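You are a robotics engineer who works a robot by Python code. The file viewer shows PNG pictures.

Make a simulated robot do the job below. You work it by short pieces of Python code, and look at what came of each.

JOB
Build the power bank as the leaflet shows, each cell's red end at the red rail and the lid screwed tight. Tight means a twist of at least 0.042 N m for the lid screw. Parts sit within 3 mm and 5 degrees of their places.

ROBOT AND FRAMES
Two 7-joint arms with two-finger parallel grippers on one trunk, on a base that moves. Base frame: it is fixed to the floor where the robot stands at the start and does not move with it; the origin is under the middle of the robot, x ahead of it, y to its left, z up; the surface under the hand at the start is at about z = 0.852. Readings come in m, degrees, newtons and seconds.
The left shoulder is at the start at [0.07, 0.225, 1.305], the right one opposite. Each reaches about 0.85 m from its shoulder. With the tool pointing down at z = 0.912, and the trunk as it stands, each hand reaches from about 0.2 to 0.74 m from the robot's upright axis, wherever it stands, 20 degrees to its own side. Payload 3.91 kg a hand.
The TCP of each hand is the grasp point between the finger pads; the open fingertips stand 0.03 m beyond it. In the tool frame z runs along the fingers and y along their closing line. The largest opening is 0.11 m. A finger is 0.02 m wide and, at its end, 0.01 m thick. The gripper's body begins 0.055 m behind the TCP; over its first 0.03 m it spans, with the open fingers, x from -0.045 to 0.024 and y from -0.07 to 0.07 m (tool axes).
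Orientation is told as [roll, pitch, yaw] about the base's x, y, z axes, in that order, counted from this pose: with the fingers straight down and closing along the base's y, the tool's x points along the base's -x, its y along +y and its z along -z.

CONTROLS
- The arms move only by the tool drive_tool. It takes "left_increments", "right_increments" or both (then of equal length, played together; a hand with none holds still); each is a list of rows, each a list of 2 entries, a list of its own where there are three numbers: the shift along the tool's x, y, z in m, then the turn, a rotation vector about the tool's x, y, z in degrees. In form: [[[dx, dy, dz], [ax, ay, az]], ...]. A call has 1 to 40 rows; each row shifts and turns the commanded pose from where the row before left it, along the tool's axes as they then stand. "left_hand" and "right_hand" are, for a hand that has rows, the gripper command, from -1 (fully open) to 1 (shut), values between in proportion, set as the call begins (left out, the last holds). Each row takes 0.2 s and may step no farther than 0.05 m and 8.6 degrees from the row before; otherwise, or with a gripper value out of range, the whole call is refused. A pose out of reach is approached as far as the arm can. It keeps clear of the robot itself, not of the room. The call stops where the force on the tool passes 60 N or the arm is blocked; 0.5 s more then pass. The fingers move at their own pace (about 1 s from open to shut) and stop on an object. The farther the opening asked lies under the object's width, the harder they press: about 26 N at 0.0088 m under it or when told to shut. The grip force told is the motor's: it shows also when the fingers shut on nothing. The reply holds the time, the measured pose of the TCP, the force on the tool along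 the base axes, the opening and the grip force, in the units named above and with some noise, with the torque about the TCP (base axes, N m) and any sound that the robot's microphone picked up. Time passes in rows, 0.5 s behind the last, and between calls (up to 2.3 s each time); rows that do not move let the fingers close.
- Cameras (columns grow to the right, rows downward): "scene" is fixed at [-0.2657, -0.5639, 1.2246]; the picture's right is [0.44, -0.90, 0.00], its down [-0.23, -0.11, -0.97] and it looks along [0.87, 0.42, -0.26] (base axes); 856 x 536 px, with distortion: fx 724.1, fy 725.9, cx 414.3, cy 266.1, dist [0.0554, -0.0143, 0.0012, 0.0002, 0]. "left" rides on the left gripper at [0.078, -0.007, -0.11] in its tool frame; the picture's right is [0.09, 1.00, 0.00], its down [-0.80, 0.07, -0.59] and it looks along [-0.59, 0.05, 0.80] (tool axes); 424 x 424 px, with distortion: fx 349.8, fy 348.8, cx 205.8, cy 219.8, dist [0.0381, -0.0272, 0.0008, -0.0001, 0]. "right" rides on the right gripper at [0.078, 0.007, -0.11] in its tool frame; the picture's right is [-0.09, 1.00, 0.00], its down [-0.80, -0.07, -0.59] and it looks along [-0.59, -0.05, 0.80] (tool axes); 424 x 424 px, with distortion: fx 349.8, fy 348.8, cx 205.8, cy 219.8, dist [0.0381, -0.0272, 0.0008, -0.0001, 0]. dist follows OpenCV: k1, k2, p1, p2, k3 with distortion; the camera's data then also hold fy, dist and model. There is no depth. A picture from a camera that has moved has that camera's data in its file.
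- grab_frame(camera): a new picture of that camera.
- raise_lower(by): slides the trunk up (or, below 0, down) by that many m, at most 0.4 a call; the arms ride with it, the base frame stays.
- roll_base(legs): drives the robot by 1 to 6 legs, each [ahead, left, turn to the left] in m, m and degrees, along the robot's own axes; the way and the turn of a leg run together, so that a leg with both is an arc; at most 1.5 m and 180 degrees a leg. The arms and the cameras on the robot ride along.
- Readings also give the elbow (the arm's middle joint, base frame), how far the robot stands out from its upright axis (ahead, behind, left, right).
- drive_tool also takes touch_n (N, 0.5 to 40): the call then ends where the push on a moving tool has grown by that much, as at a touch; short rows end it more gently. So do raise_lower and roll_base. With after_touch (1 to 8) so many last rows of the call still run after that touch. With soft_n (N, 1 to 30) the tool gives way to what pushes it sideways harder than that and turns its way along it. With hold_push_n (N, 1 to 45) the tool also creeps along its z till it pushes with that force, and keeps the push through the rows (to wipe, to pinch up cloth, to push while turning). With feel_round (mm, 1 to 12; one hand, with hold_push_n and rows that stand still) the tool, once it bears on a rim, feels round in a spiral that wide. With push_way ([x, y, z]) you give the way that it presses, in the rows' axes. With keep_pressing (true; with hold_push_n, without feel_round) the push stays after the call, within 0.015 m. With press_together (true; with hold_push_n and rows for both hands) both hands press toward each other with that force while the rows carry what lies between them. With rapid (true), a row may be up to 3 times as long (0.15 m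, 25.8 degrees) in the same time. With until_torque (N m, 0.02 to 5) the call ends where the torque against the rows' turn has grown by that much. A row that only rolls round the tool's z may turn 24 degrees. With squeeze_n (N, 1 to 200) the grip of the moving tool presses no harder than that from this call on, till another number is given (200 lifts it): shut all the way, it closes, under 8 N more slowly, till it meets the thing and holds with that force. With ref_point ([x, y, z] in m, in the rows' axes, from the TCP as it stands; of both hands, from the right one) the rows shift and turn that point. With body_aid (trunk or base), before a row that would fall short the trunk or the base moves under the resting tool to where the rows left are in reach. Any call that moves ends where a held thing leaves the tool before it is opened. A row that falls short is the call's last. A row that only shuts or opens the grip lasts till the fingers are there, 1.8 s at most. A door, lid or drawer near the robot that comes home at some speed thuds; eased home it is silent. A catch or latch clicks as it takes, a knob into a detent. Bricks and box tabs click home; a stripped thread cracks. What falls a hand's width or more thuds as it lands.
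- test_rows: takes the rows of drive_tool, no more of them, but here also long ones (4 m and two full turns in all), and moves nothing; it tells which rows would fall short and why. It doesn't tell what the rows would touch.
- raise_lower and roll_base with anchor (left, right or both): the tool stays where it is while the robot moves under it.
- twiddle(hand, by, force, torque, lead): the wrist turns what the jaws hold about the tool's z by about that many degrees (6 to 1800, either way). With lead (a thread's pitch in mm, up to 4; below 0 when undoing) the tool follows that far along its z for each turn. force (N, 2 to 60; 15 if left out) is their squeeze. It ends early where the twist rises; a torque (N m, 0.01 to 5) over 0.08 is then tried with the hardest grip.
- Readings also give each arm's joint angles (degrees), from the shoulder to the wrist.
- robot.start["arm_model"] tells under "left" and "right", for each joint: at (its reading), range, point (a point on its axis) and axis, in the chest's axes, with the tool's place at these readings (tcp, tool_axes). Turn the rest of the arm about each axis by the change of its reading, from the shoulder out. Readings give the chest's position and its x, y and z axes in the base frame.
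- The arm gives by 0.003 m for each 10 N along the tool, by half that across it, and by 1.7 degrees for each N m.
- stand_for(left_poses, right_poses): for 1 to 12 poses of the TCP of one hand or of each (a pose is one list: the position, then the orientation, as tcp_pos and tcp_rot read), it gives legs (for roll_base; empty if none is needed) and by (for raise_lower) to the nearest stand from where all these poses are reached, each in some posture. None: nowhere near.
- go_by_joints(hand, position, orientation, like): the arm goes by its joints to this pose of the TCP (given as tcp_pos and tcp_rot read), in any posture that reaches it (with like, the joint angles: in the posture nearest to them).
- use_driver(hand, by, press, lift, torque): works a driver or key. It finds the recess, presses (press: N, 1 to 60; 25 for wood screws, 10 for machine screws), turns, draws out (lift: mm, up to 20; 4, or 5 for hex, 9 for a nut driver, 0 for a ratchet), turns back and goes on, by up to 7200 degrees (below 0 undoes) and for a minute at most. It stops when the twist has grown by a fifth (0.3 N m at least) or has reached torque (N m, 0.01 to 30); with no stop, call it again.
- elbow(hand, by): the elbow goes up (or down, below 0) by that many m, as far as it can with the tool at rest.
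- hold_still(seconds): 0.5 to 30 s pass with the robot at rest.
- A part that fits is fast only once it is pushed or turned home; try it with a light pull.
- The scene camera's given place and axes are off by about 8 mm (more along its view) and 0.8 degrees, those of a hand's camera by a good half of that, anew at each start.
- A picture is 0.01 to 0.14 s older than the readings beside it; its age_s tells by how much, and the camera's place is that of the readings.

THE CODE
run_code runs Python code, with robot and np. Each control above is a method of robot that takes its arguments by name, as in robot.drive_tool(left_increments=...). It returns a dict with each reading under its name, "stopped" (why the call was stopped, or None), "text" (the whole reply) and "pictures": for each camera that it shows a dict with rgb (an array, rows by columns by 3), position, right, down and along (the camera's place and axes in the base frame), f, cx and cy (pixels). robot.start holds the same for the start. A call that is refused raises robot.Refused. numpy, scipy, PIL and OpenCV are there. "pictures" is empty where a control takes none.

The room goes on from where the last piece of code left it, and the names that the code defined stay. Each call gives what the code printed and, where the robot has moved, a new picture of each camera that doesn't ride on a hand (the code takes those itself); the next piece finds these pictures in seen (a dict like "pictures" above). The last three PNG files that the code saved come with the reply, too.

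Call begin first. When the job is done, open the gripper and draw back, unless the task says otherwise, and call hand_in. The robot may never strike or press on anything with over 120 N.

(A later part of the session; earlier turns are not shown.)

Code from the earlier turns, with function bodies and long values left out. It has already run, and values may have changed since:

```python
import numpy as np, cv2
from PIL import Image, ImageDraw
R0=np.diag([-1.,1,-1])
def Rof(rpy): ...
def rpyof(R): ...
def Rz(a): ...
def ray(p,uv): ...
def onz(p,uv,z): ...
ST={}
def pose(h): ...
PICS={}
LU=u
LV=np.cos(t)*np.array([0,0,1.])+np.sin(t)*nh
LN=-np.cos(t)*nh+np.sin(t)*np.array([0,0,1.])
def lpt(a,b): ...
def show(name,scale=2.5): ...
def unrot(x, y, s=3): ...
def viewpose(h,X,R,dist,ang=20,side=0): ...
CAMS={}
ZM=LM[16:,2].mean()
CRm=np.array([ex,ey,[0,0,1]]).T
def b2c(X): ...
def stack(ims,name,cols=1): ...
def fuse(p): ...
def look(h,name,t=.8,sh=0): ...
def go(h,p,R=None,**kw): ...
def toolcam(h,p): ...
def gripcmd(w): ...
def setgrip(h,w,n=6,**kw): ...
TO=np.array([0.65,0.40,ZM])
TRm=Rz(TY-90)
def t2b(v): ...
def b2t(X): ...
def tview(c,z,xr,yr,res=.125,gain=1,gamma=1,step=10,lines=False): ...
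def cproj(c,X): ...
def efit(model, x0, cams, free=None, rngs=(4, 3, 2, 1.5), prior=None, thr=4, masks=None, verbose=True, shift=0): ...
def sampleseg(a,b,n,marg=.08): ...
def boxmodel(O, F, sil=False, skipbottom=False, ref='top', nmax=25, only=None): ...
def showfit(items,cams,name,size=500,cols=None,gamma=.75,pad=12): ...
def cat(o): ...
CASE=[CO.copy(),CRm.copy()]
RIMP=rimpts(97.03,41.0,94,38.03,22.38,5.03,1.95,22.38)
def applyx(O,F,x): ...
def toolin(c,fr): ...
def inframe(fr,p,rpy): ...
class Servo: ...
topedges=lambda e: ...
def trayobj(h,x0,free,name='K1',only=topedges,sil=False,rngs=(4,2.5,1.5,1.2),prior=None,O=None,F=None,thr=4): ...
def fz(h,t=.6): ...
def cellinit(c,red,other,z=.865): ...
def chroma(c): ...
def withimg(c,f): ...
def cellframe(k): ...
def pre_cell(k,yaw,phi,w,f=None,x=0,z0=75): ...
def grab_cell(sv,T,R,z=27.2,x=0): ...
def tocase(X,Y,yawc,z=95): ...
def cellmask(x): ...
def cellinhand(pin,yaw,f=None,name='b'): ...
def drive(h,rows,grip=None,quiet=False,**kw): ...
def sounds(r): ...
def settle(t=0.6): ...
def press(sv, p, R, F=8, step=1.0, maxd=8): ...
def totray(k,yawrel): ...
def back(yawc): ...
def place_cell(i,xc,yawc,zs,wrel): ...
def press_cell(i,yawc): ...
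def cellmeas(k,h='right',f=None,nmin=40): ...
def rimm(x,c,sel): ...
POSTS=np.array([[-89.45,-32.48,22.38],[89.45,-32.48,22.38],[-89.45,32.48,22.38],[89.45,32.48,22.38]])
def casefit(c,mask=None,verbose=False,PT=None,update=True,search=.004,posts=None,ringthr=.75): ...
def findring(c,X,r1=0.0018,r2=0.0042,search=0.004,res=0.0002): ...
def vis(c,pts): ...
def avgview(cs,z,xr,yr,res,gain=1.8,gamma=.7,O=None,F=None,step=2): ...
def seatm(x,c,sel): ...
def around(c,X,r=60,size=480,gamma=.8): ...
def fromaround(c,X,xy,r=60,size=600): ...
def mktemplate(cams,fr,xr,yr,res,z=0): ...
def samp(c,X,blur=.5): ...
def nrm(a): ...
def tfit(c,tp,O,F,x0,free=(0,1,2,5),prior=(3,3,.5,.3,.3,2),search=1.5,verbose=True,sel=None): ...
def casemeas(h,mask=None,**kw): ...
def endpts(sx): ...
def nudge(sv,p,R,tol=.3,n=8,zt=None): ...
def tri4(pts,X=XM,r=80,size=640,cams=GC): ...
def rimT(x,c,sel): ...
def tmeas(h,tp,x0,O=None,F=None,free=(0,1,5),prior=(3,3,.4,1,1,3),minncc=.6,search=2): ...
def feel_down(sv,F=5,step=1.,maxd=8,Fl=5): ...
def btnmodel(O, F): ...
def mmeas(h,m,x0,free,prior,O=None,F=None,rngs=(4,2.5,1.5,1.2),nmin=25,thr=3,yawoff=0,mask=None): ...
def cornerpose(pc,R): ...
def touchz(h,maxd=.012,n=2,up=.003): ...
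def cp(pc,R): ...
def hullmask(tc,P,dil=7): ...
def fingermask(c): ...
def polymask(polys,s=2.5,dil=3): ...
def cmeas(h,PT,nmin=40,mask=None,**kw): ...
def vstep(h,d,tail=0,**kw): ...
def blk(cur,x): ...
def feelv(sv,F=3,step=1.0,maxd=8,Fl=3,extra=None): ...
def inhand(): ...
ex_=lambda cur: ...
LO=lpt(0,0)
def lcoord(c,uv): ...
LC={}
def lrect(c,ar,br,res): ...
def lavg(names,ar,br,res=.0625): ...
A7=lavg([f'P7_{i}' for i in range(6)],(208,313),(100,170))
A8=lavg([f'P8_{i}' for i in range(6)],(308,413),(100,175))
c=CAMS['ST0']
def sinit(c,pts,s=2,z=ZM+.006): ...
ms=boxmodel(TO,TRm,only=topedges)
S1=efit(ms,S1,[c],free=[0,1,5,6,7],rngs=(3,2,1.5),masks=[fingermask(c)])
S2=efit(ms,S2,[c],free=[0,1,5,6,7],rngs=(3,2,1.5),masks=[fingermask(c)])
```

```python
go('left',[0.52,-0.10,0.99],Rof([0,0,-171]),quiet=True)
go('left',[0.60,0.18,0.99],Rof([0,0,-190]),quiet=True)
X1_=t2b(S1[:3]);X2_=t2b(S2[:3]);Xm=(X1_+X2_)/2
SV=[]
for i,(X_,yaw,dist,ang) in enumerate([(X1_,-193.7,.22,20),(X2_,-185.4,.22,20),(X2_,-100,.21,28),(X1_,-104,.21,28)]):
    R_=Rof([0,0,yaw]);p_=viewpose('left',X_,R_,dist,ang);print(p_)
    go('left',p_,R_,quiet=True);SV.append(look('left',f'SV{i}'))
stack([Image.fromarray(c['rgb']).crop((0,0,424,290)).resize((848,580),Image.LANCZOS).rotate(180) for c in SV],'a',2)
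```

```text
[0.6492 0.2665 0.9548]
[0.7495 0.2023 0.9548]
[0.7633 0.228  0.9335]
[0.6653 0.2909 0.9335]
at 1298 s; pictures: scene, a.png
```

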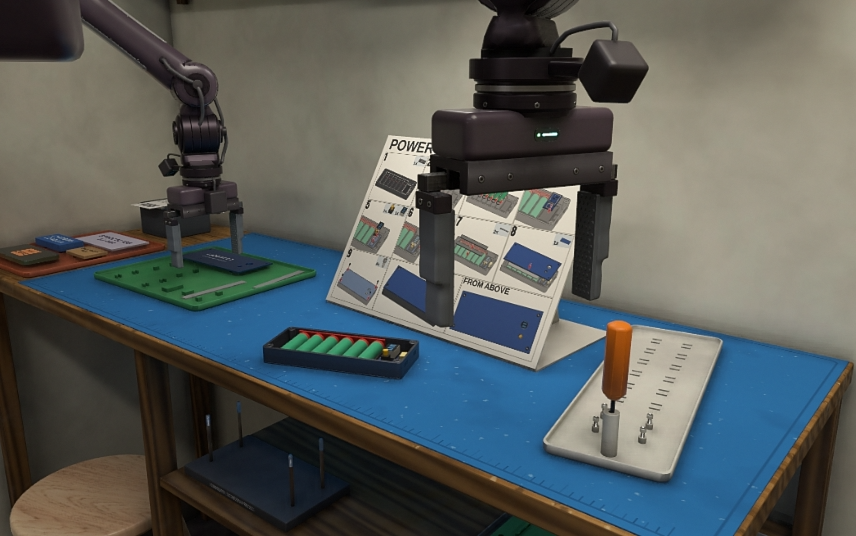

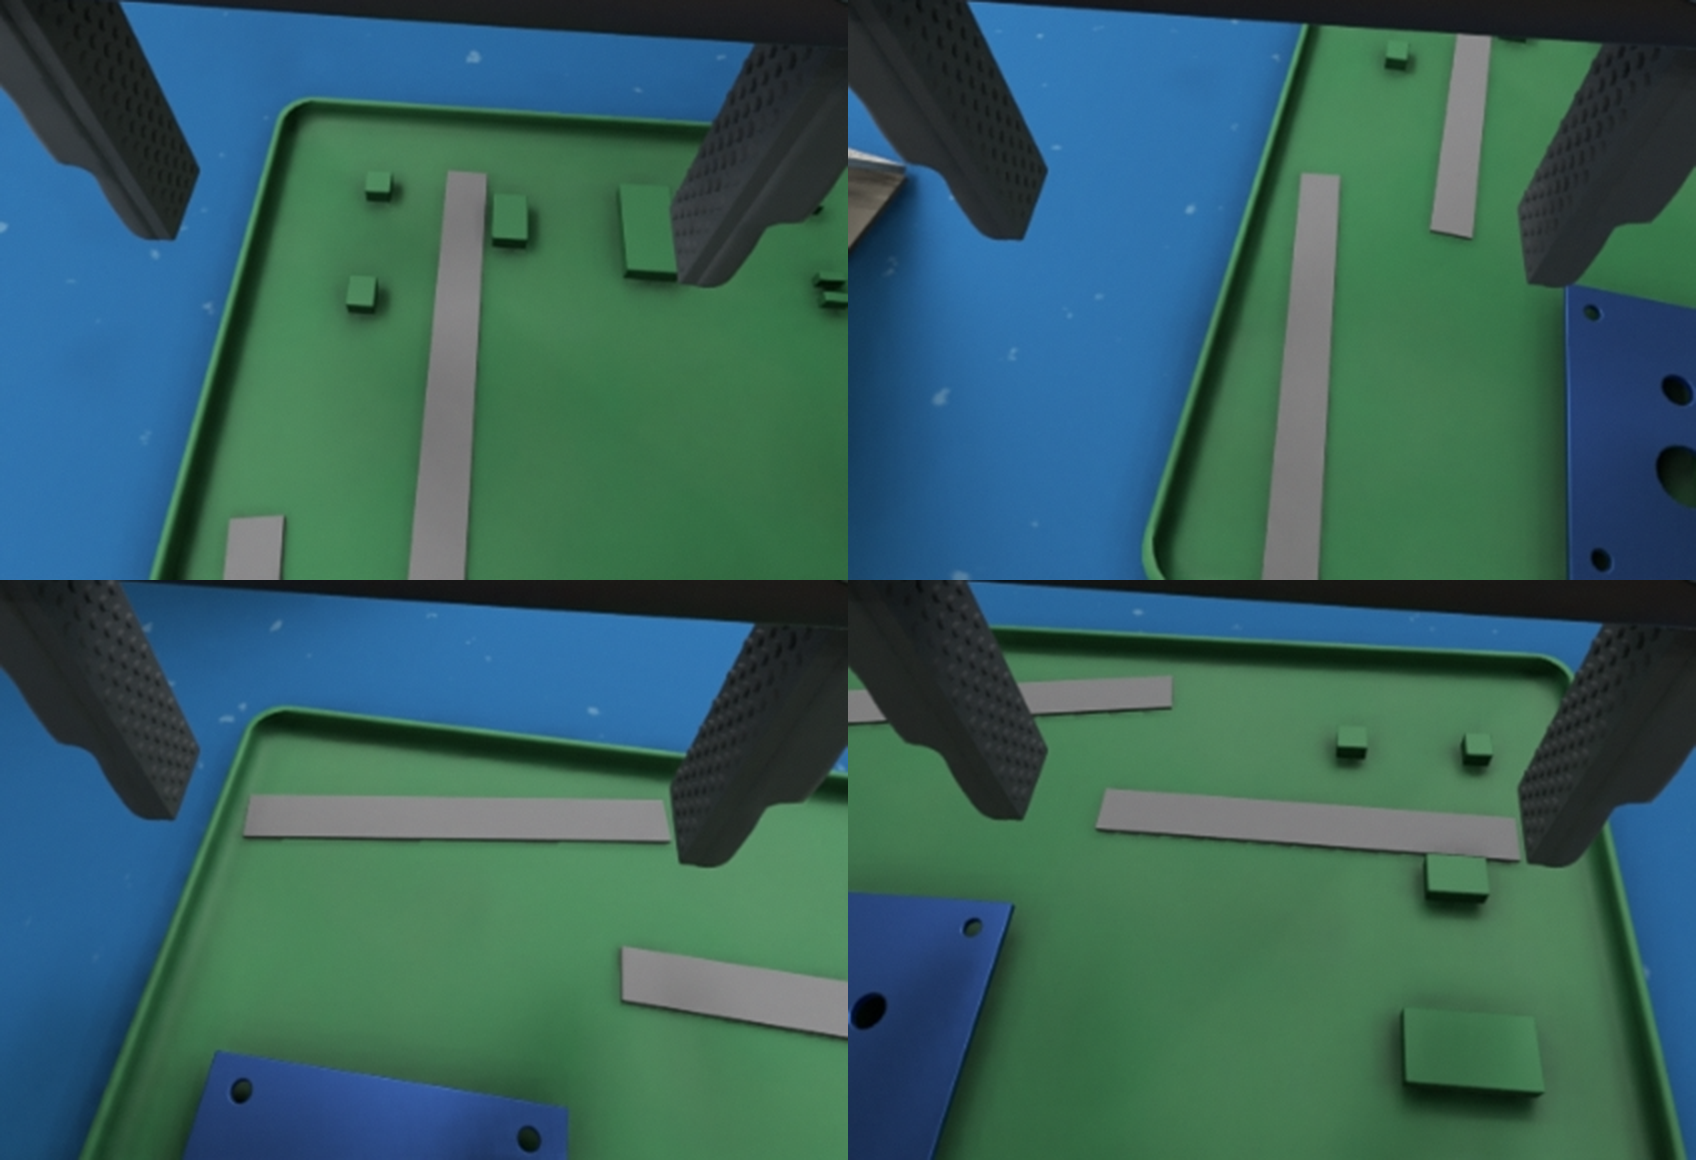

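```python
S1=efit(ms,S1,[SV[0],SV[1],SV[3],CAMS['ST0']],free=[0,1,2,5,6,7],rngs=(4,3,2,1.5),shift=.5)
S2=efit(ms,S2,[SV[0],SV[1],SV[2],CAMS['ST0']],free=[0,1,2,5,6,7],rngs=(4,3,2,1.5),shift=.5)
ims=[]
for c,X_ in((SV[2],t2b(S2[:3])),(SV[3],t2b(S1[:3])),(SV[2],t2b(S1[:3]+[0,60,0])),(SV[1],t2b(S1[:3]+[0,60,0]))):
    ims.append(around(c,X_,r=20,size=440))
stack(ims,'a',4)
Image.fromarray(np.array(tview(SV[1],5,(120,200),(70,215),res=.16,lines=False))).save('b.png')
```

```text
efit [122.56  33.76   5.3    0.     0.   -89.95 125.95  13.88   2.  ] n 225 med px 0.06 shift [[-0.01, 0.12, 0.17], [0.01, -0.22, -0.06], [0.12, -0.03, 0.07], [-0.12, 0.13, -0.18]]
efit [160.94 145.77   5.97   0.     0.   -81.67 125.48  13.79   2.  ] n 190 med px 0.08 shift [[0.06, -0.02, 0.02], [-0.05, -0.16, 0.11], [-0.22, 0.23, -0.32], [0.21, -0.06, 0.18]]
at 1298 s; pictures: a.png, b.png
```

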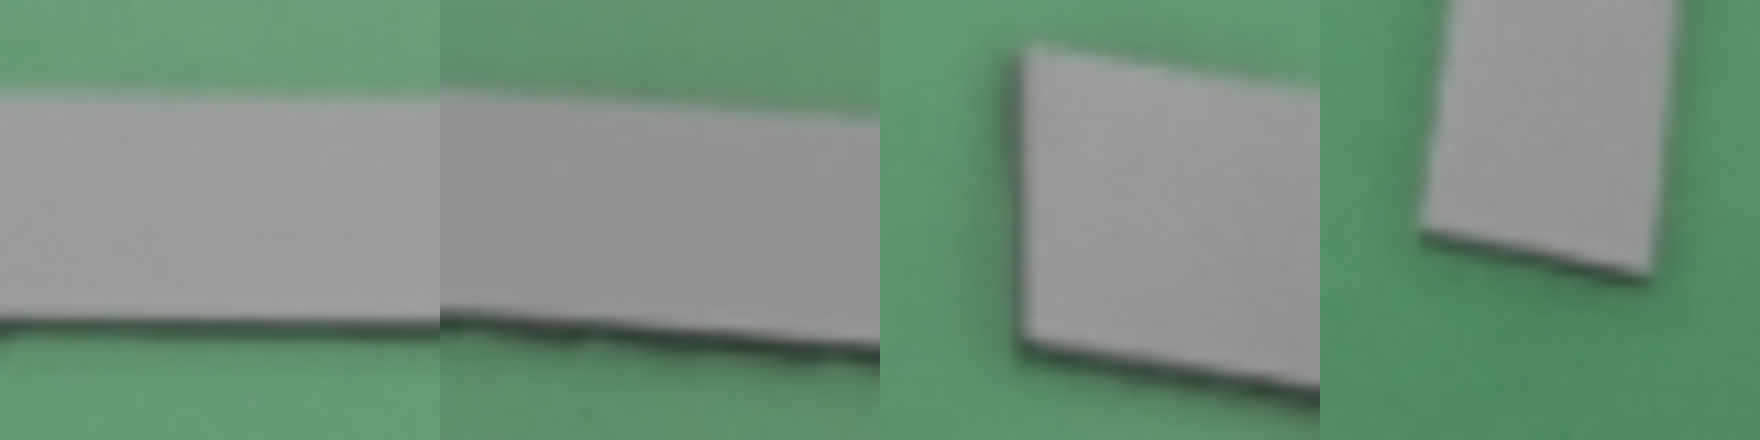

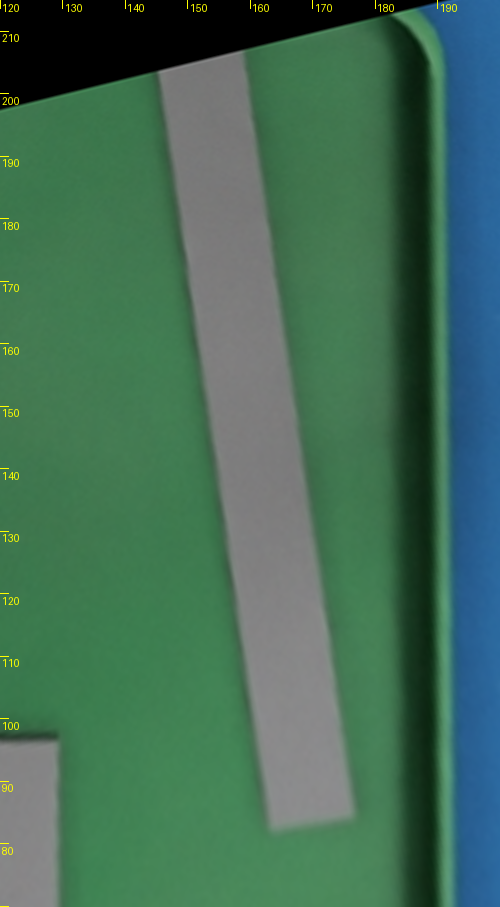

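```python
def dproj(P,cen): 
    P=np.array(P,float).reshape(-1,3);return np.c_[cen[0]+6.71*P[:,0]+1.84*P[:,1],cen[1]+1.381*P[:,0]-5.003*P[:,1]-4.634*(P[:,2]-22.38)]
def drawbox(d,cen,x,y,z,L,W,H,col):
    T=dproj([[x+a*L/2,y+b*W/2,z] for a,b in((-1,-1),(1,-1),(1,1),(-1,1),(-1,-1))],cen);d.line([tuple(t) for t in T],fill=col)
    B=dproj([[x+a*L/2,y+b*W/2,z-H] for a,b in((-1,-1),(1,-1),(1,1))],cen);d.line([tuple(t) for t in B],fill=(0,255,255))
I=Image.fromarray(np.clip(A8*1.2,0,255).astype(np.uint8));d=ImageDraw.Draw(I);cen=(876,715.5)
drawbox(d,cen,-14.7,-17,21.7,126,14,1.5,(255,0,0));drawbox(d,cen,0,0,22.38,194,82,22.38,(255,255,0));drawbox(d,cen,88,0,18,10,14,16,(255,0,255))
for p_ in dproj(POSTS,cen): d.ellipse([*(p_-2),*(p_+2)],fill=(255,0,0))
I.crop((100,560,1680,1200)).save('a.png')
I=Image.fromarray(np.clip(A7*1.35,0,255).astype(np.uint8));d=ImageDraw.Draw(I);cen=(871.75,578)
for y in(17,-17): drawbox(d,cen,-14.7,y,21.7+35.5,126,14,1.5,(255,0,0))
drawbox(d,cen,0,0,22.38,194,82,22.38,(255,255,0))
I.crop((100,150,1680,1050)).save('b.png')
```

```text
at 1298 s; pictures: a.png, b.png
```

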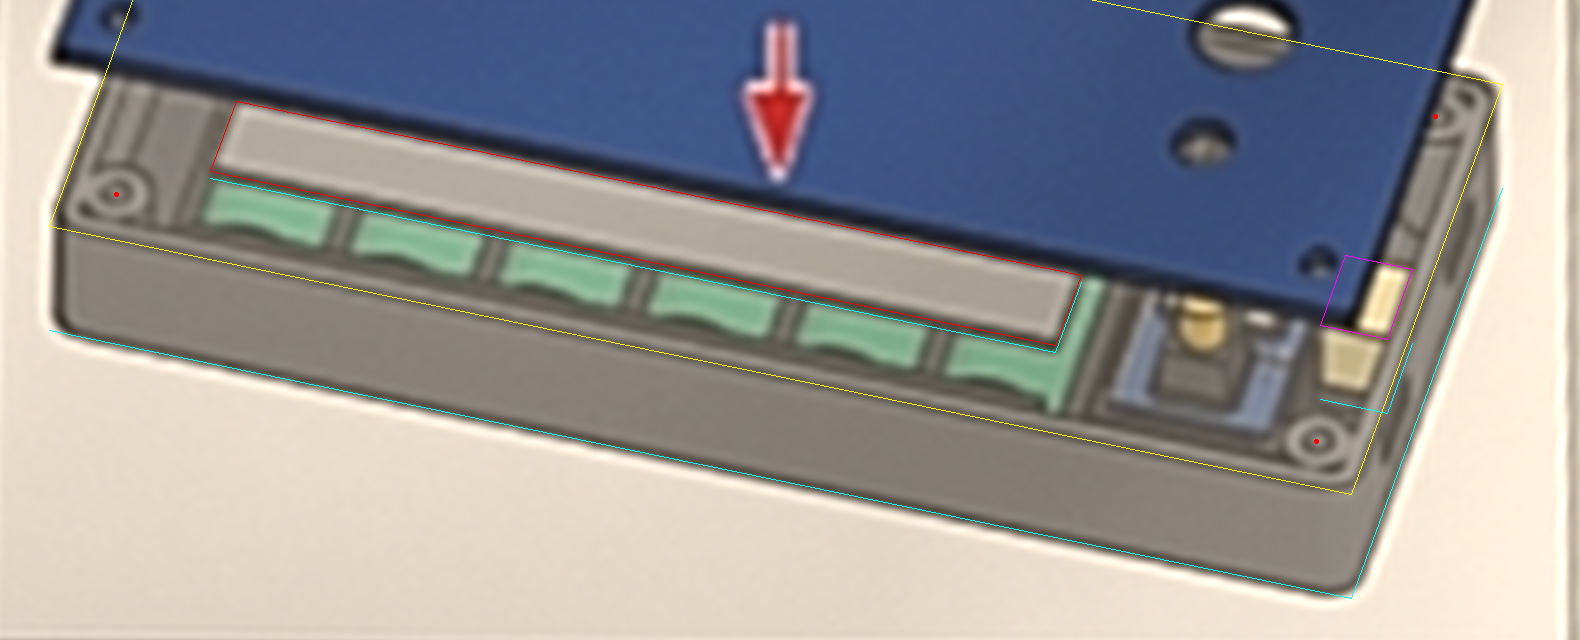

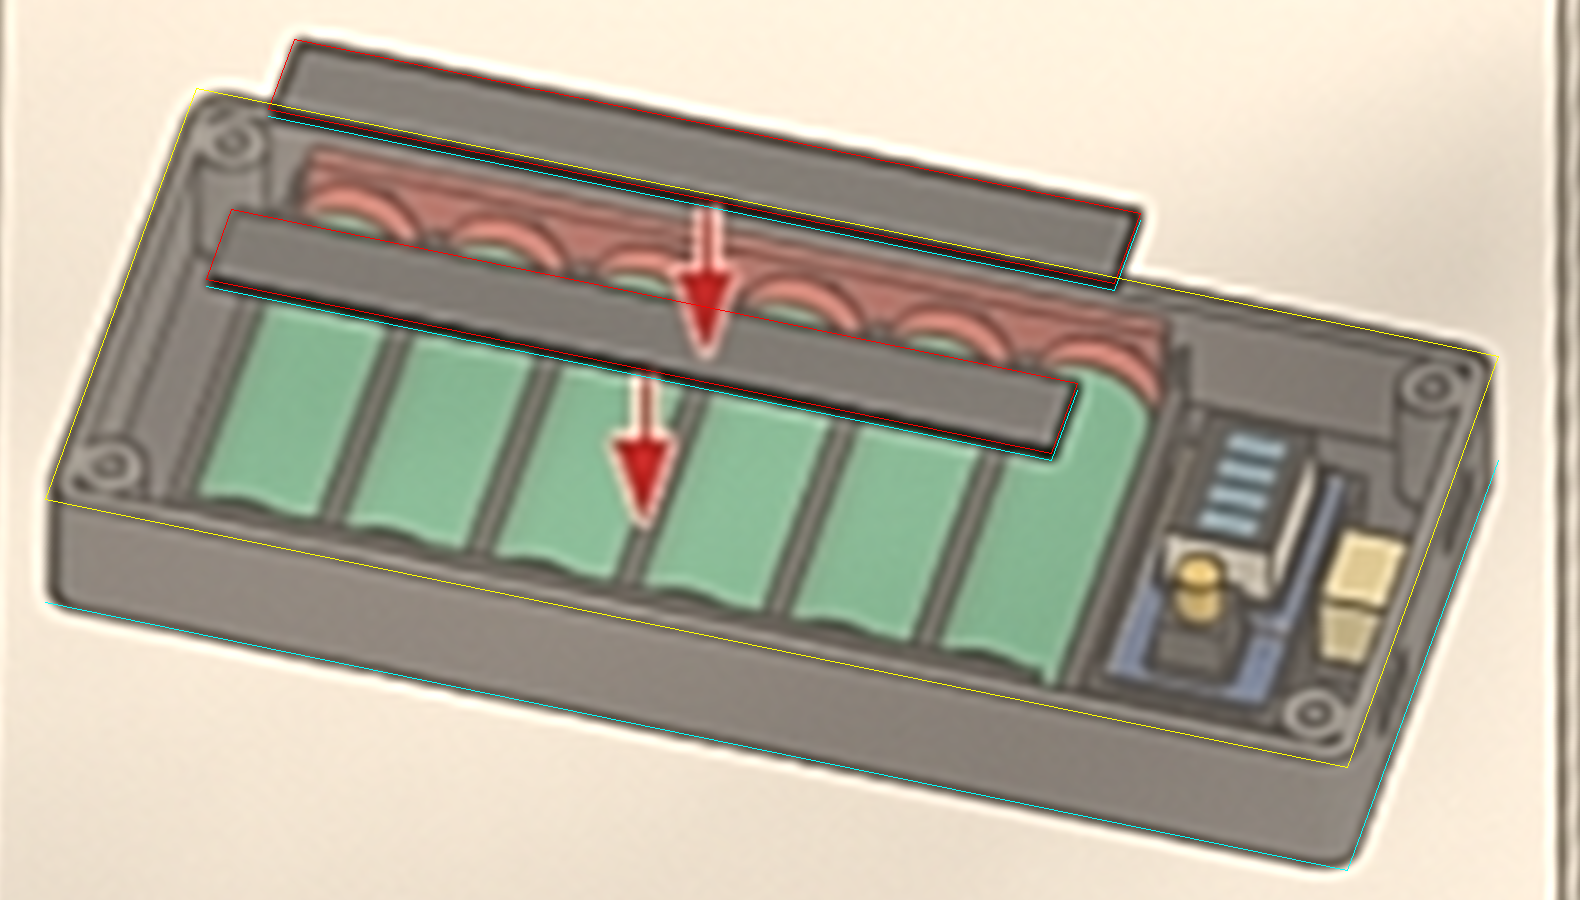

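```python
S1[[2,6,7,8]]=[5.6,126,13.9,1.5];S2[[2,6,7,8]]=[5.9,126,13.9,1.5]
fs1=applyx(TO,TRm,S1)
go('left',*inframe(fs1,[0,0,85],[0,0,0]),grip=gripcmd(.026),quiet=True)
go('left',*inframe(fs1,[0,0,48],[0,0,0]),quiet=True,step=.02)
ms1=trayobj('left',S1,[0,1,5],rngs=(4,2.5,1.5,1.2))
sv=Servo('left',ms1);sv.see()
R00=Rof([0,0,0])
sv.to([0,0,36],R00,step=5);sv.see()
nudge(sv,[0,0,35],R00,tol=.5)
show('K1',2.5)
```

```text
obj [122.1   33.42   5.6    0.     0.   -89.97 126.    13.9    1.5 ] n 68 med 0.08
seen [ 0.03 -1.69 49.73] [-0.22 -0.12  0.13] est [ 0.03 -1.69 49.73] [-0.22 -0.12  0.13]
  obj [123.67  33.76   5.6    0.     0.   -89.87 126.    13.9    1.5 ] n 55 med 0.1
seen [ 0.49 -0.1  33.94] [0.18 0.18 0.13] est [ 0.24 -0.05 34.97] [0.09 0.09 0.07]
at 1305 s; pictures: scene, K1.png
```

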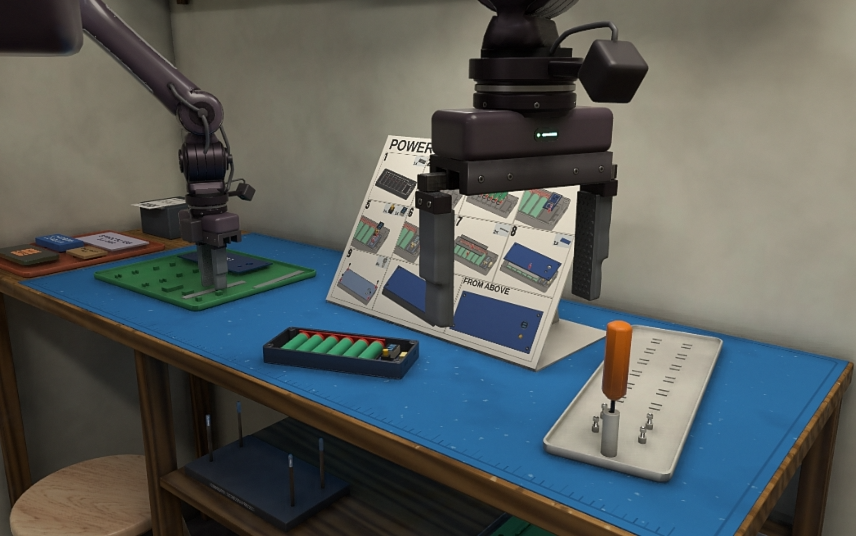

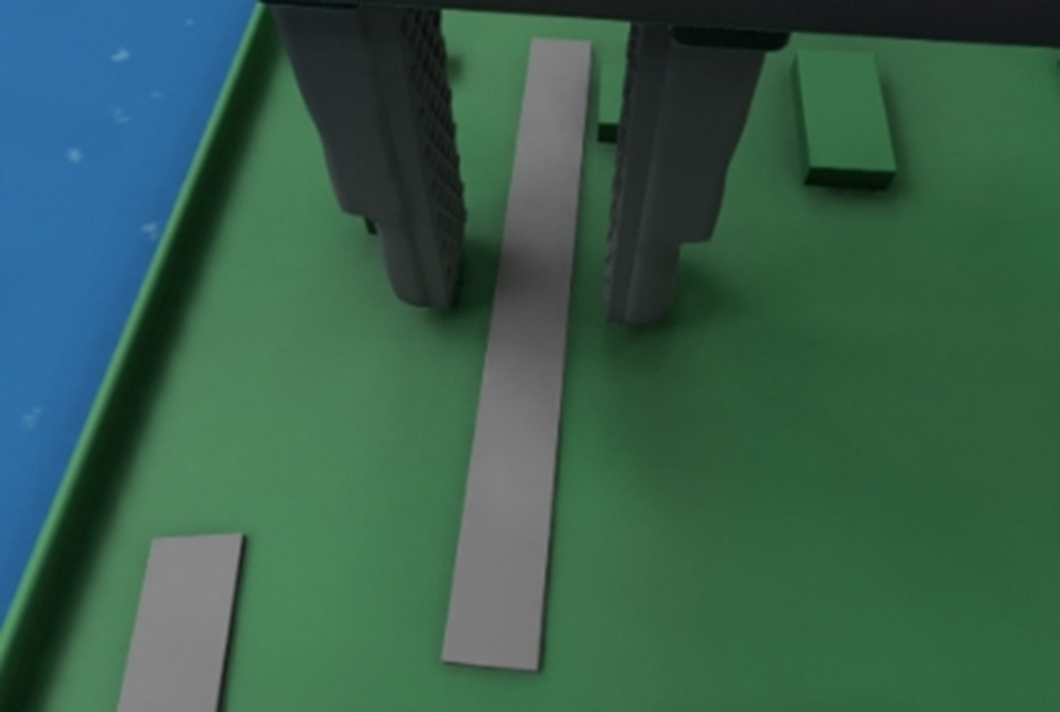

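```python
def stripmeas(h,x0,O=TO,F=TRm):
    m=boxmodel(O,F,only=topedges,nmax=40);st={'x':np.array(x0,float)}
    def meas():
        c=look(h,'K1');x=efit(m,st['x'],[c],free=[0,1,2,5],rngs=(4,2.5,1.5,1.2),prior=[3,3,1.5,.1,.1,2,.5,.3,.3],verbose=False)
        meas.x=x;meas.c=c;meas.m=m;print('  obj',x[[0,1,2,5]].round(2),'n',efit.n,'med',round(efit.med,2),'F',ST[h+'_mean force'],end=' ')
        st['x'][[0,1,5]]=x[[0,1,5]]
        return toolin(c,applyx(O,F,x))
    return meas
sv=Servo('left',stripmeas('left',ms1.x));sv.see()
feelv(sv,F=1.2,step=.8,maxd=8)
```

```text
obj [123.79  33.65   4.68 -89.89] n 84 med 0.08 F [-0.1, 0.01, 0.09] seen [ 0.33 -0.28 34.9 ] [0.18 0.18 0.15] est [ 0.33 -0.28 34.9 ] [0.18 0.18 0.15]
  obj [122.41  34.     4.67 -89.93] n 84 med 0.08 F [-0.06, -0.08, -0.02] d 0.8 [-0.03 -1.01 34.12] [0.2 0.2 0.2] 
  obj [122.2   33.29   4.65 -89.92] n 83 med 0.09 F [0.07, -0.17, 0.18] d 1.6 [ 0.38 -1.06 33.28] [0.2 0.2 0.1] 
  obj [122.93  33.8    4.96 -89.93] n 83 med 0.07 F [0.28, 0.04, -0.02] d 2.4000000000000004 [ 0.76 -1.11 32.39] [0.2 0.2 0.1] 
  obj [124.05  33.5    5.05 -89.92] n 82 med 0.07 F [-0.23, 0.36, 0.19] d 3.2 [ 0.29 -0.06 31.4 ] [0.2 0.2 0.2] 
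  obj [123.03  33.7    4.3  -89.93] n 81 med 0.08 F [-0.07, 0.2, -0.06] d 4.0 [ 0.28 -0.64 30.17] [0.1 0.1 0.1] 
  obj [122.23  33.09   5.26 -89.94] n 81 med 0.08 F [0.34, 0.23, -0.19] d 4.8 [ 0.02 -0.01 29.7 ] [0.2 0.2 0.1] 
  obj [122.2   33.11   5.19 -89.96] n 81 med 0.09 F [0.84, -0.2, 1.66] d 5.6 [ 0.02  0.05 29.73] [0.1 0.2 0.1]
at 1315 s; pictures: scene
```

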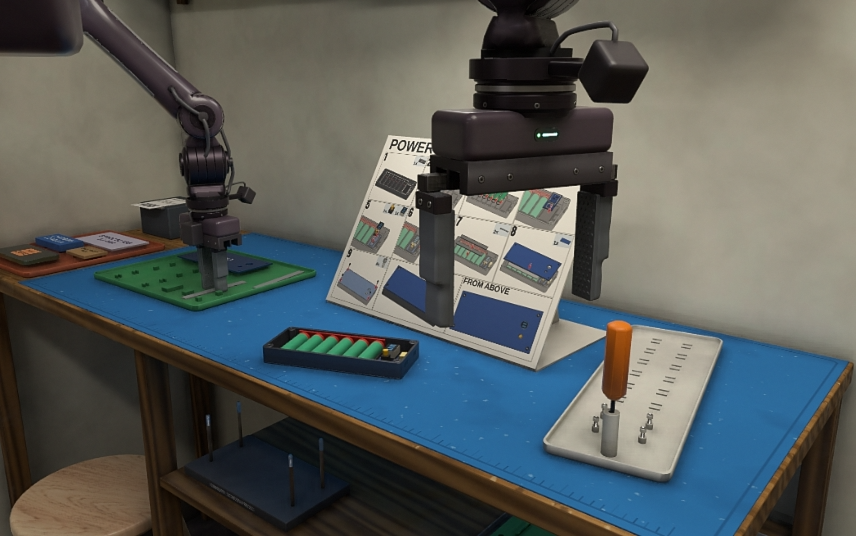

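```python
setgrip('left',None,n=8,squeeze_n=12)
print(fz('left'));cur=sv.meas();print(cur[0].round(2),rpyof(cur[1]).round(2));xs0=sv.meas.x.copy()
vstep('left',[0,0,1.5]);vstep('left',[0,0,3],tail=1);cur=sv.meas();print(cur[0].round(2),rpyof(cur[1]).round(2),ST['left_opening'],ST['left_tcp_pos'])
show('K1',2.5)
```

```text
left p=[0.6532 0.2707 0.886 ] rot=[0.0, 0.0, 166.2] F=[0.0, -1.1, 1.5] T=[-0.03, 0.01, 0.0] open=0.0133 gf=12.0 j=[50.3, 75.9, -96.4, 82.6, -44.0, -3.6, -61.9]
[-0.95 -1.52  1.79]
  obj [123.12  34.56   5.59 -90.21] n 53 med 0.06 F [-0.47, 0.06, 1.92] [ 1.25 -0.28 28.96] [ 0.   -0.09  0.29]
  obj [123.38  35.18  10.9  -90.16] n 53 med 0.07 F [0.03, -0.09, 0.03] [ 1.4  -0.2  28.16] [ 0.02 -0.1   0.26] 0.0133 [0.6544, 0.2716, 0.8908]
at 1321 s; pictures: scene, K1.png
```

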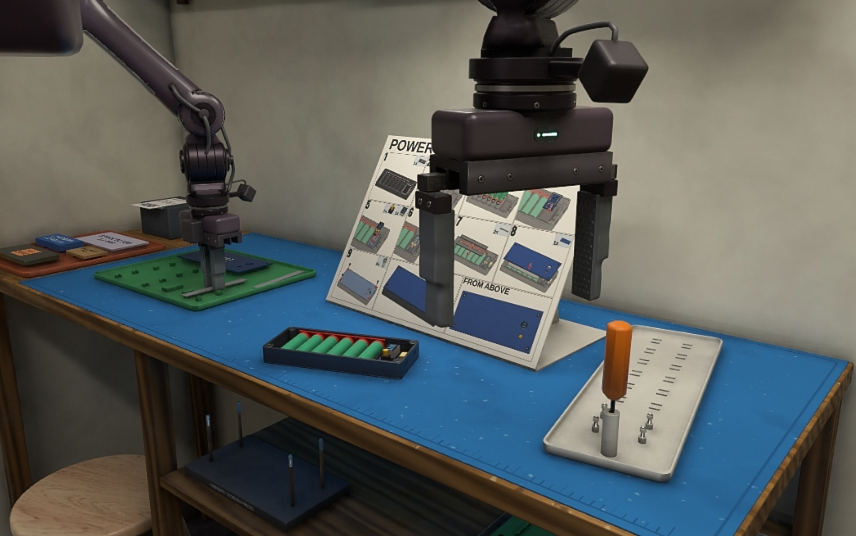

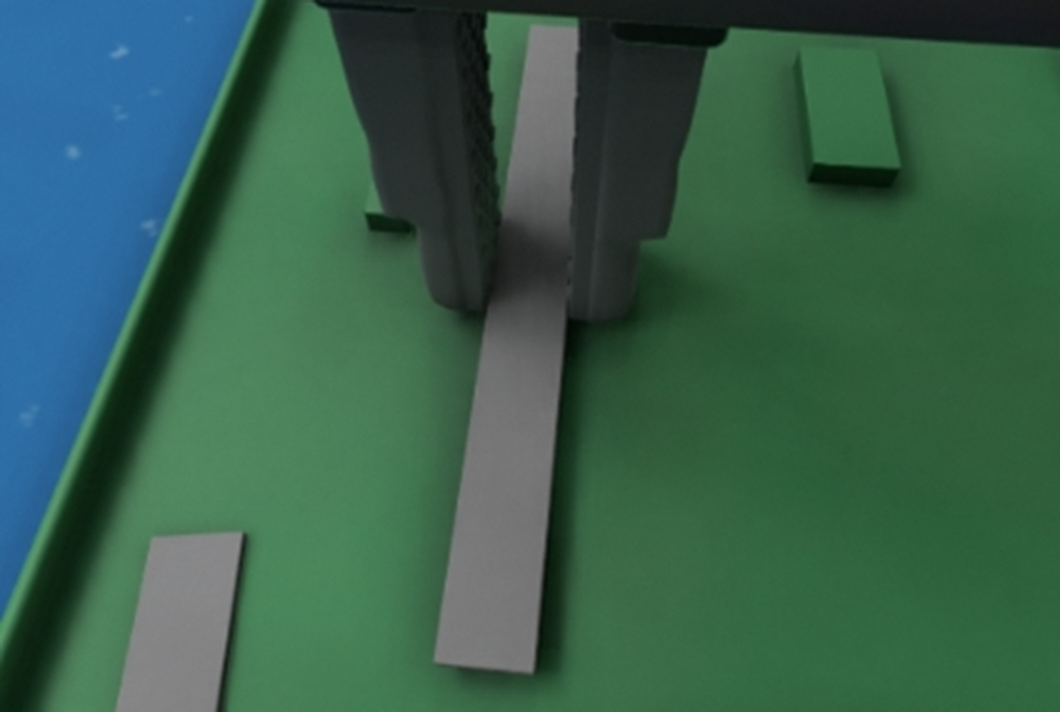

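```python
def carry(pts,step=.02,astep=4):
    for p_,R_ in pts: 
        r=go('left',p_,R_,quiet=True,step=step,astep=astep);print(ST['left_tcp_pos'],ST['left_opening'],r.get('stopped'))
p,R=pose('left')
R18=Rof([0,0,180])
carry([([p[0],p[1],0.95],R),([0.54,0.05,0.96],Rof([0,0,-235])),inframe(CASE,[-14.6,17,100],[0,0,180])])
c=look('left','K1',sh=2.5)
hst=boxmodel(np.zeros(3),R0,only=topedges,nmax=40)
def stripinhand(x0=(-1.3,0.2,-28.5,0,0,-.25,126,13.9,1.5),free=(0,1,5)):
    tc=toolcam('left',PICS['K1']);m=fingermask(CAMS['K1'])
    return efit(hst,x0,[tc],free=free,rngs=(3,2,1.5,1.2),prior=[2,1,1,1,2,2,1,1,1],masks=[m]),tc
xsh,tc=stripinhand()
showfit([(hst,xsh)],[tc],'a',size=800)
```

```text
[0.6532, 0.2721, 0.9504] 0.0133 None
[0.541, 0.0499, 0.9571] 0.0133 None
[0.5029, -0.0714, 0.9538] 0.0133 None
efit [ -1.39   0.19 -28.5    0.     0.    -0.24 126.    13.9    1.5 ] n 54 med px 0.12
at 1328 s; pictures: scene, K1.png, a.png
```

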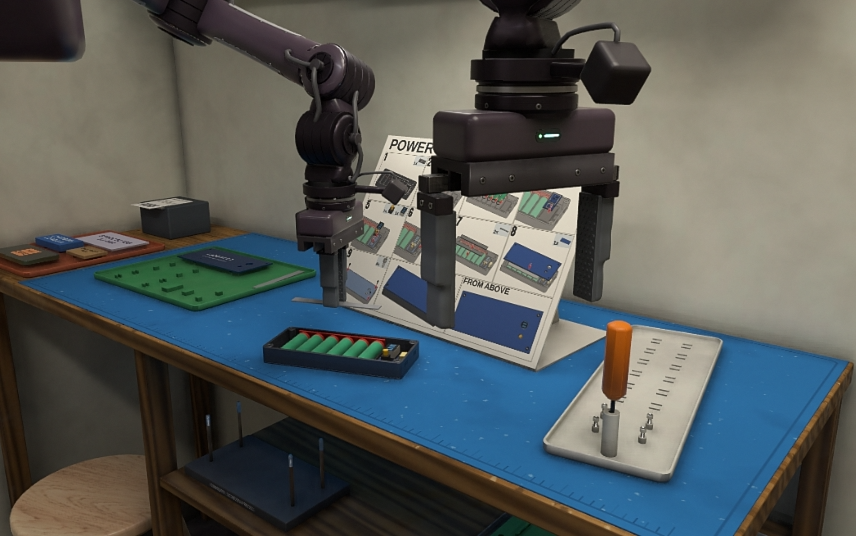

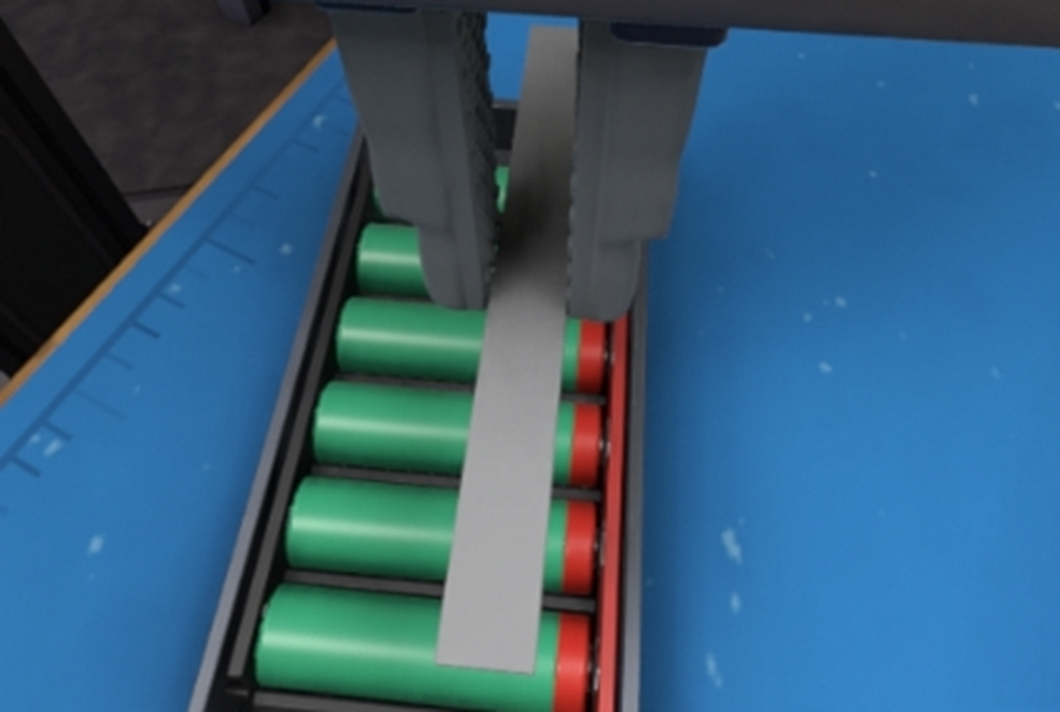

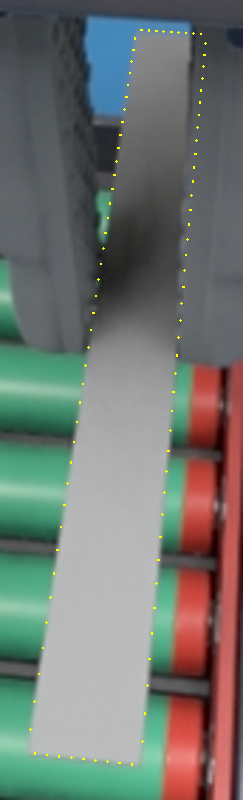

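```python
def fullmodel(O,F,ys=(-29,22)):
    def m(x,c,sel):
        O2,F2=applyx(O,F,x);v=F2.T@(np.array(c['position'])-O2)*1000;o=[RIMP]
        for i in range(6):
            cx=-69.72+22*i;w=np.array([v[0]-cx,v[2]-11.1]);D=np.linalg.norm(w);a=np.arctan2(w[1],w[0]);th=np.arccos(9.05/D)
            for s in(1,-1):
                q=np.array([cx,11.1])+9.05*np.array([np.cos(a+s*th),np.sin(a+s*th)])
                if sel is None: o.append((q[1]>8.5,))
                o[-1:]=o[-1:]
                o.append(sampleseg([q[0],ys[0],q[1]],[q[0],ys[1],q[1]],8,0))
        if sel is None: sel=[t[0] for t in o if len(t)==1]
        o=[t for t in o if len(t)==2];o=[o[0]]+[t for t,s in zip(o[1:],sel) if s]
        P,T=cat(o);return O2+P@F2.T/1000,T@F2.T,sel
    return m
def fullmeas(h,mask):
    def meas():
        c=look(h,'K1');m=fullmodel(*CASE)
        x=efit(m,np.zeros(6),[c],rngs=(4,2.5,1.5,1.2),prior=[2,2,.5,.05,.05,.5],masks=[mask|fingermask(c)],verbose=False)
        fr=applyx(*CASE,x);meas.fr=fr;meas.c=c
        print('  case',b2c(fr[0]).round(1),round(np.degrees(np.arctan2(*(CRm.T@fr[1])[[1,0],0])),2),'n',efit.n,'med',round(efit.med,2),'F',ST[h+'_mean force'],end=' ')
        assert efit.n>40 and efit.med<.5
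        CASE[:]=[np.array([fr[0][0],fr[0][1],.8*CASE[0][2]+.2*fr[0][2]]),Rz(np.degrees(np.arctan2(fr[1][1,0],fr[1][0,0])))]
        return toolin(c,fr)
    return meas
mk=hullmask(tc,hst(xsh,tc,None)[0])
sv=Servo('left',fullmeas('left',mk));sv.see()
RS=Rof([0,0,180.24])
sv.to([-16,17,70],RS);sv.see()
sv.to([-16,17,55],RS,step=5);sv.see()
showfit([(fullmodel(*sv.meas.fr),np.zeros(6))],[sv.meas.c],'a',size=1100)
```

```text
case [-3.6  1.1 -0.4] -0.11 n 80 med 0.16 F [0.27, -0.12, -0.17] seen [-14.98  15.48 101.8 ] [ -0.39   0.03 179.9 ] est [-14.98  15.48 101.8 ] [ -0.39   0.03 179.9 ]
  case [-3.2  0.9  0.1] -0.2 n 81 med 0.13 F [-0.11, -0.36, -0.09] seen [-15.19  16.84  69.56] [ -0.37   0.03 179.94] est [-15.59  16.92  69.78] [  -0.19    0.01 -179.91]
  case [-3.1  1.  -0.2] 0.02 n 78 med 0.14 F [-0.4, -0.08, -0.19] seen [-17.17  17.3   54.91] [   0.18   -0.1  -179.66] est [-16.39  17.1   54.97] [   0.06   -0.03 -179.73]
at 1333 s; pictures: scene, a.png
```

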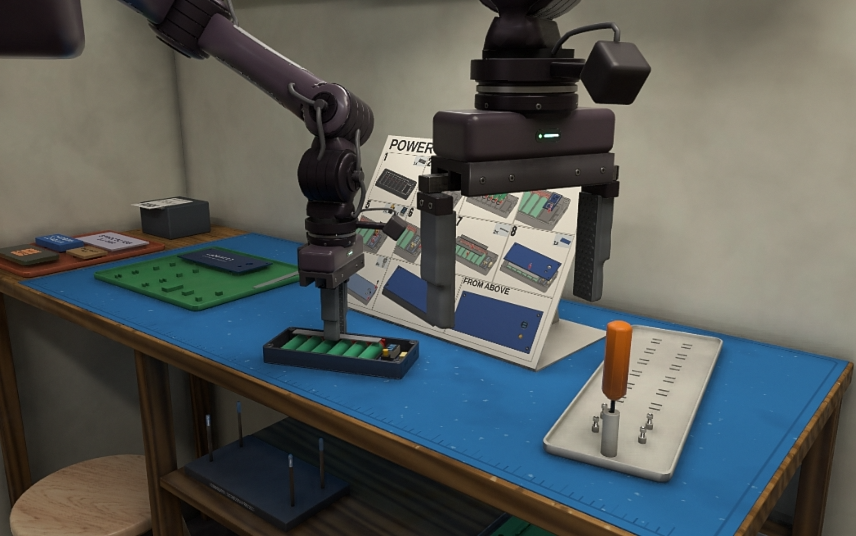

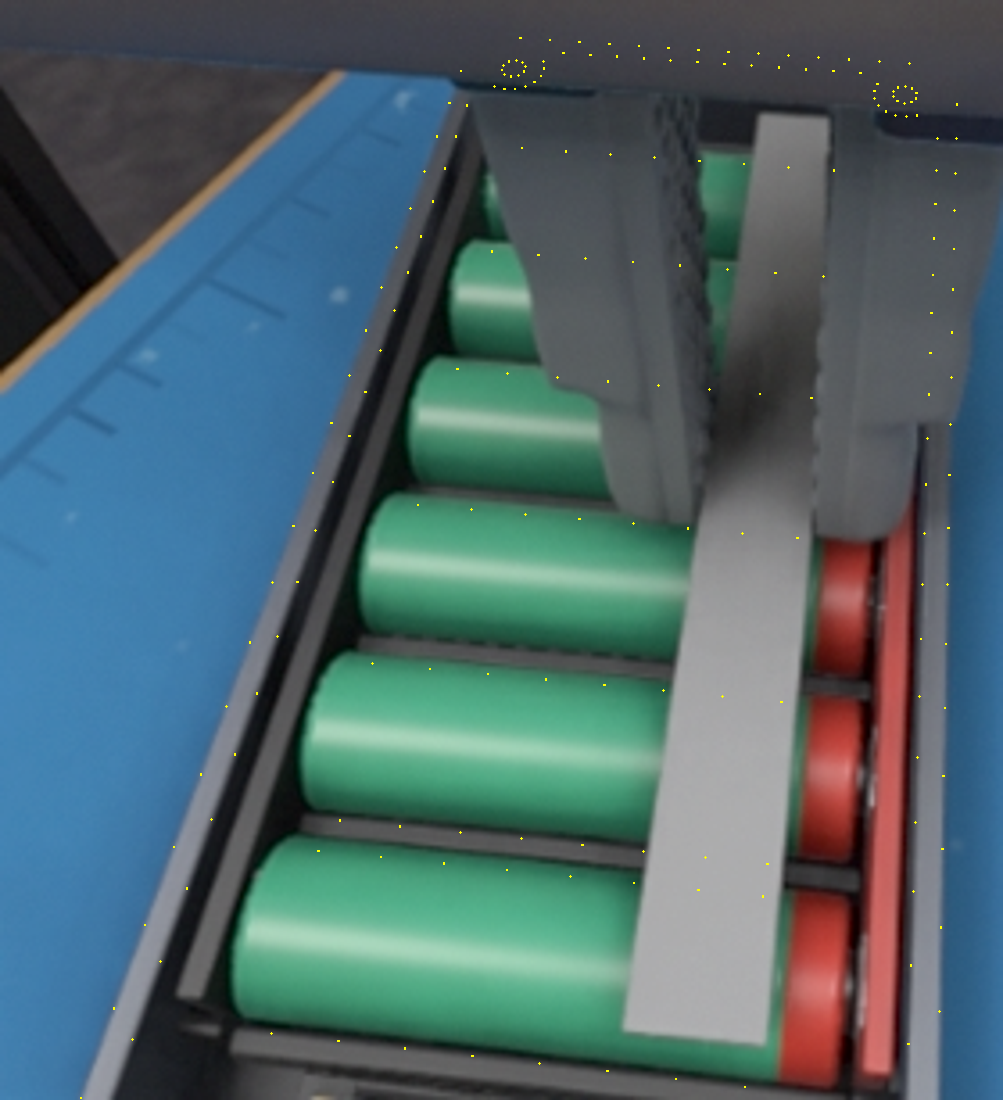

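```python
nudge(sv,[-16,17,53],RS,tol=.5)
feelv(sv,F=.9,step=.8,maxd=5)
show('K1',2.5)
```

```text
case [-3.4  1.5  0.4] -0.04 n 78 med 0.14 F [0.0, -0.29, -0.03] seen [-16.3   16.93  52.68] [   0.18   -0.11 -179.66] est [-16.08  16.98  52.92] [   0.05   -0.03 -179.74]
  case [-3.8  0.9 -0.3] -0.13 n 79 med 0.14 F [-0.07, -0.14, -0.32] d 0.8 [-16.23  17.33  52.03] [   0.1   -0.  -179.6] 
  case [-3.8  0.9 -0.3] -0.13 n 79 med 0.16 F [0.15, 0.01, -0.08] d 1.6 [-16.17  17.3   52.05] [   0.1   -0.  -179.6] 
  case [-3.1  1.9 -0.4] -0.05 n 78 med 0.15 F [0.18, 0.16, 0.28] d 2.4000000000000004 [-15.78  17.06  50.59] [   0.1   -0.  -179.6] 
  case [-2.9  0.8  0.2] -0.07 n 80 med 0.15 F [-0.31, 0.05, 1.5] d 3.2 [-16.72  17.77  50.62] [   0.2   -0.1 -179.7]
at 1339 s; pictures: scene, K1.png
```

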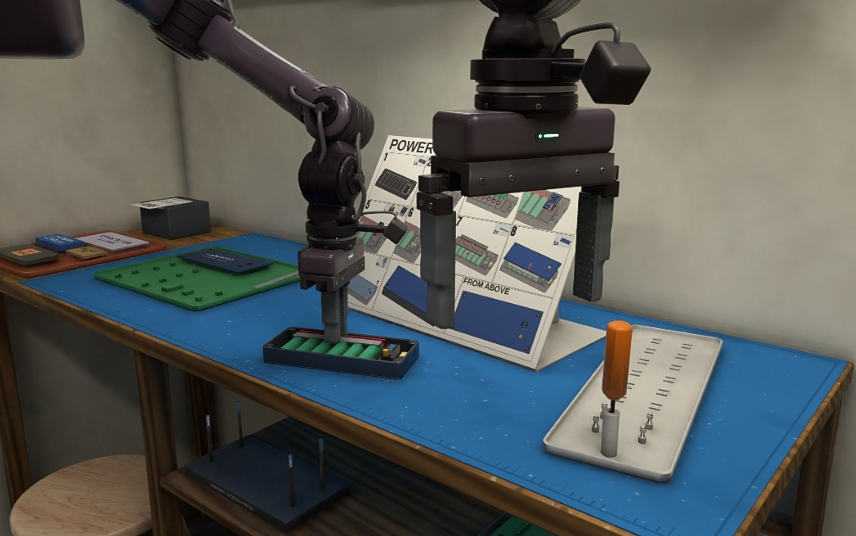

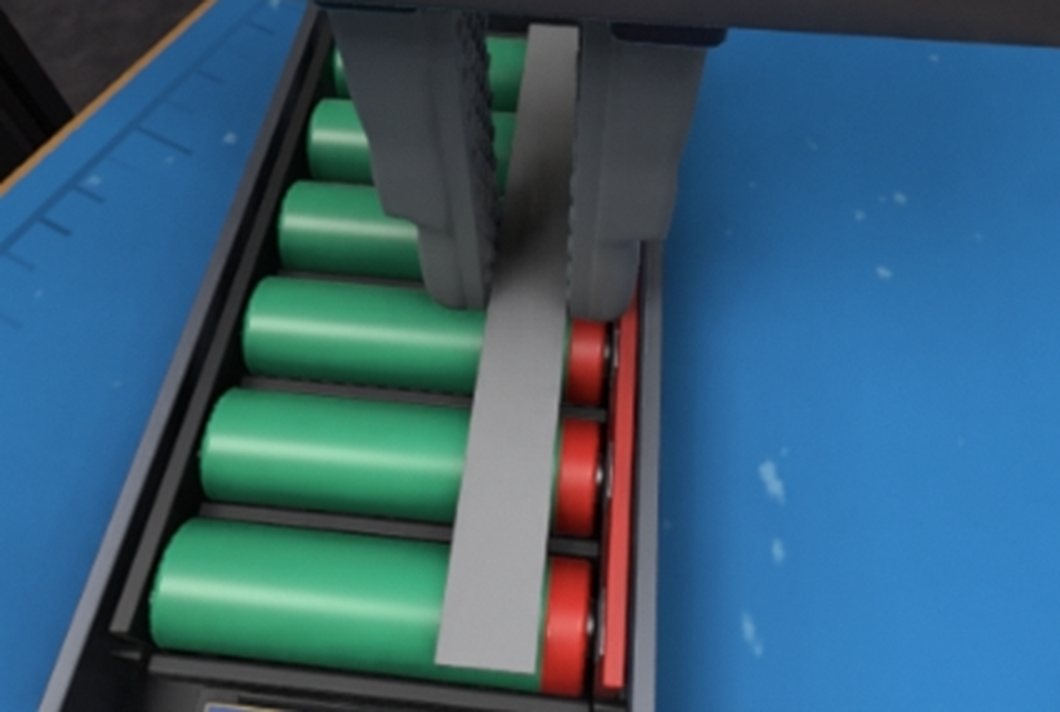

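```python
vstep('left',CASE[1]@np.array([.6,-.7,1.2]));sv.est=None;sv.see()
nudge(sv,[-16,16.9,51.2],RS,tol=.4,zt=.5)
print(sv.cur[0].round(2),rpyof(sv.cur[1]).round(2),ST['left_mean force'])
```

```text
case [-2.6  1.5 -0.2] -0.09 n 79 med 0.15 F [-0.16, 0.12, 0.05] seen [-14.92  16.57  51.03] [   0.11   -0.07 -179.63] est [-14.92  16.57  51.03] [   0.11   -0.07 -179.63]
  case [-2.2  1.   0. ] -0.04 n 76 med 0.15 F [0.02, -0.17, 0.2] seen [-17.42  17.23  51.66] [   0.21   -0.04 -179.62] est [-16.71  17.07  51.43] [   0.1    -0.02 -179.69]
  case [-2.   1.4 -0.7] -0.03 n 76 med 0.13 F [-0.22, -0.07, 0.05] seen [-17.48  16.43  51.66] [ -0.     0.28 179.82] est [-16.49  16.74  51.35] [  -0.      0.09 -179.9 ]
  case [-2.1  1.4  0.5] -0.17 n 79 med 0.14 F [-0.13, -0.15, 0.08] seen [-16.63  17.59  50.9 ] [  0.06   0.34 179.85] est [-16.16  17.07  51.12] [   0.01    0.09 -179.86]
  case [-2.6  0.5  0.8] -0.09 n 80 med 0.15 F [0.08, 0.38, 0.19] seen [-16.47  17.51  51.11] [  -0.32    0.12 -179.77] est [-16.09  17.02  51.18] [  -0.06    0.02 -179.76]
  case [-2.5  0.5  0.8] -0.1 n 79 med 0.14 F [0.12, 0.04, -0.01] seen [-16.01  17.29  51.48] [  -0.32    0.13 -179.77] est [-16.    16.98  51.26] [  -0.06    0.03 -179.76]
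[-16.01  17.29  51.48] [  -0.32    0.13 -179.77] [0.12, 0.04, -0.01]
at 1348 s; pictures: scene
```

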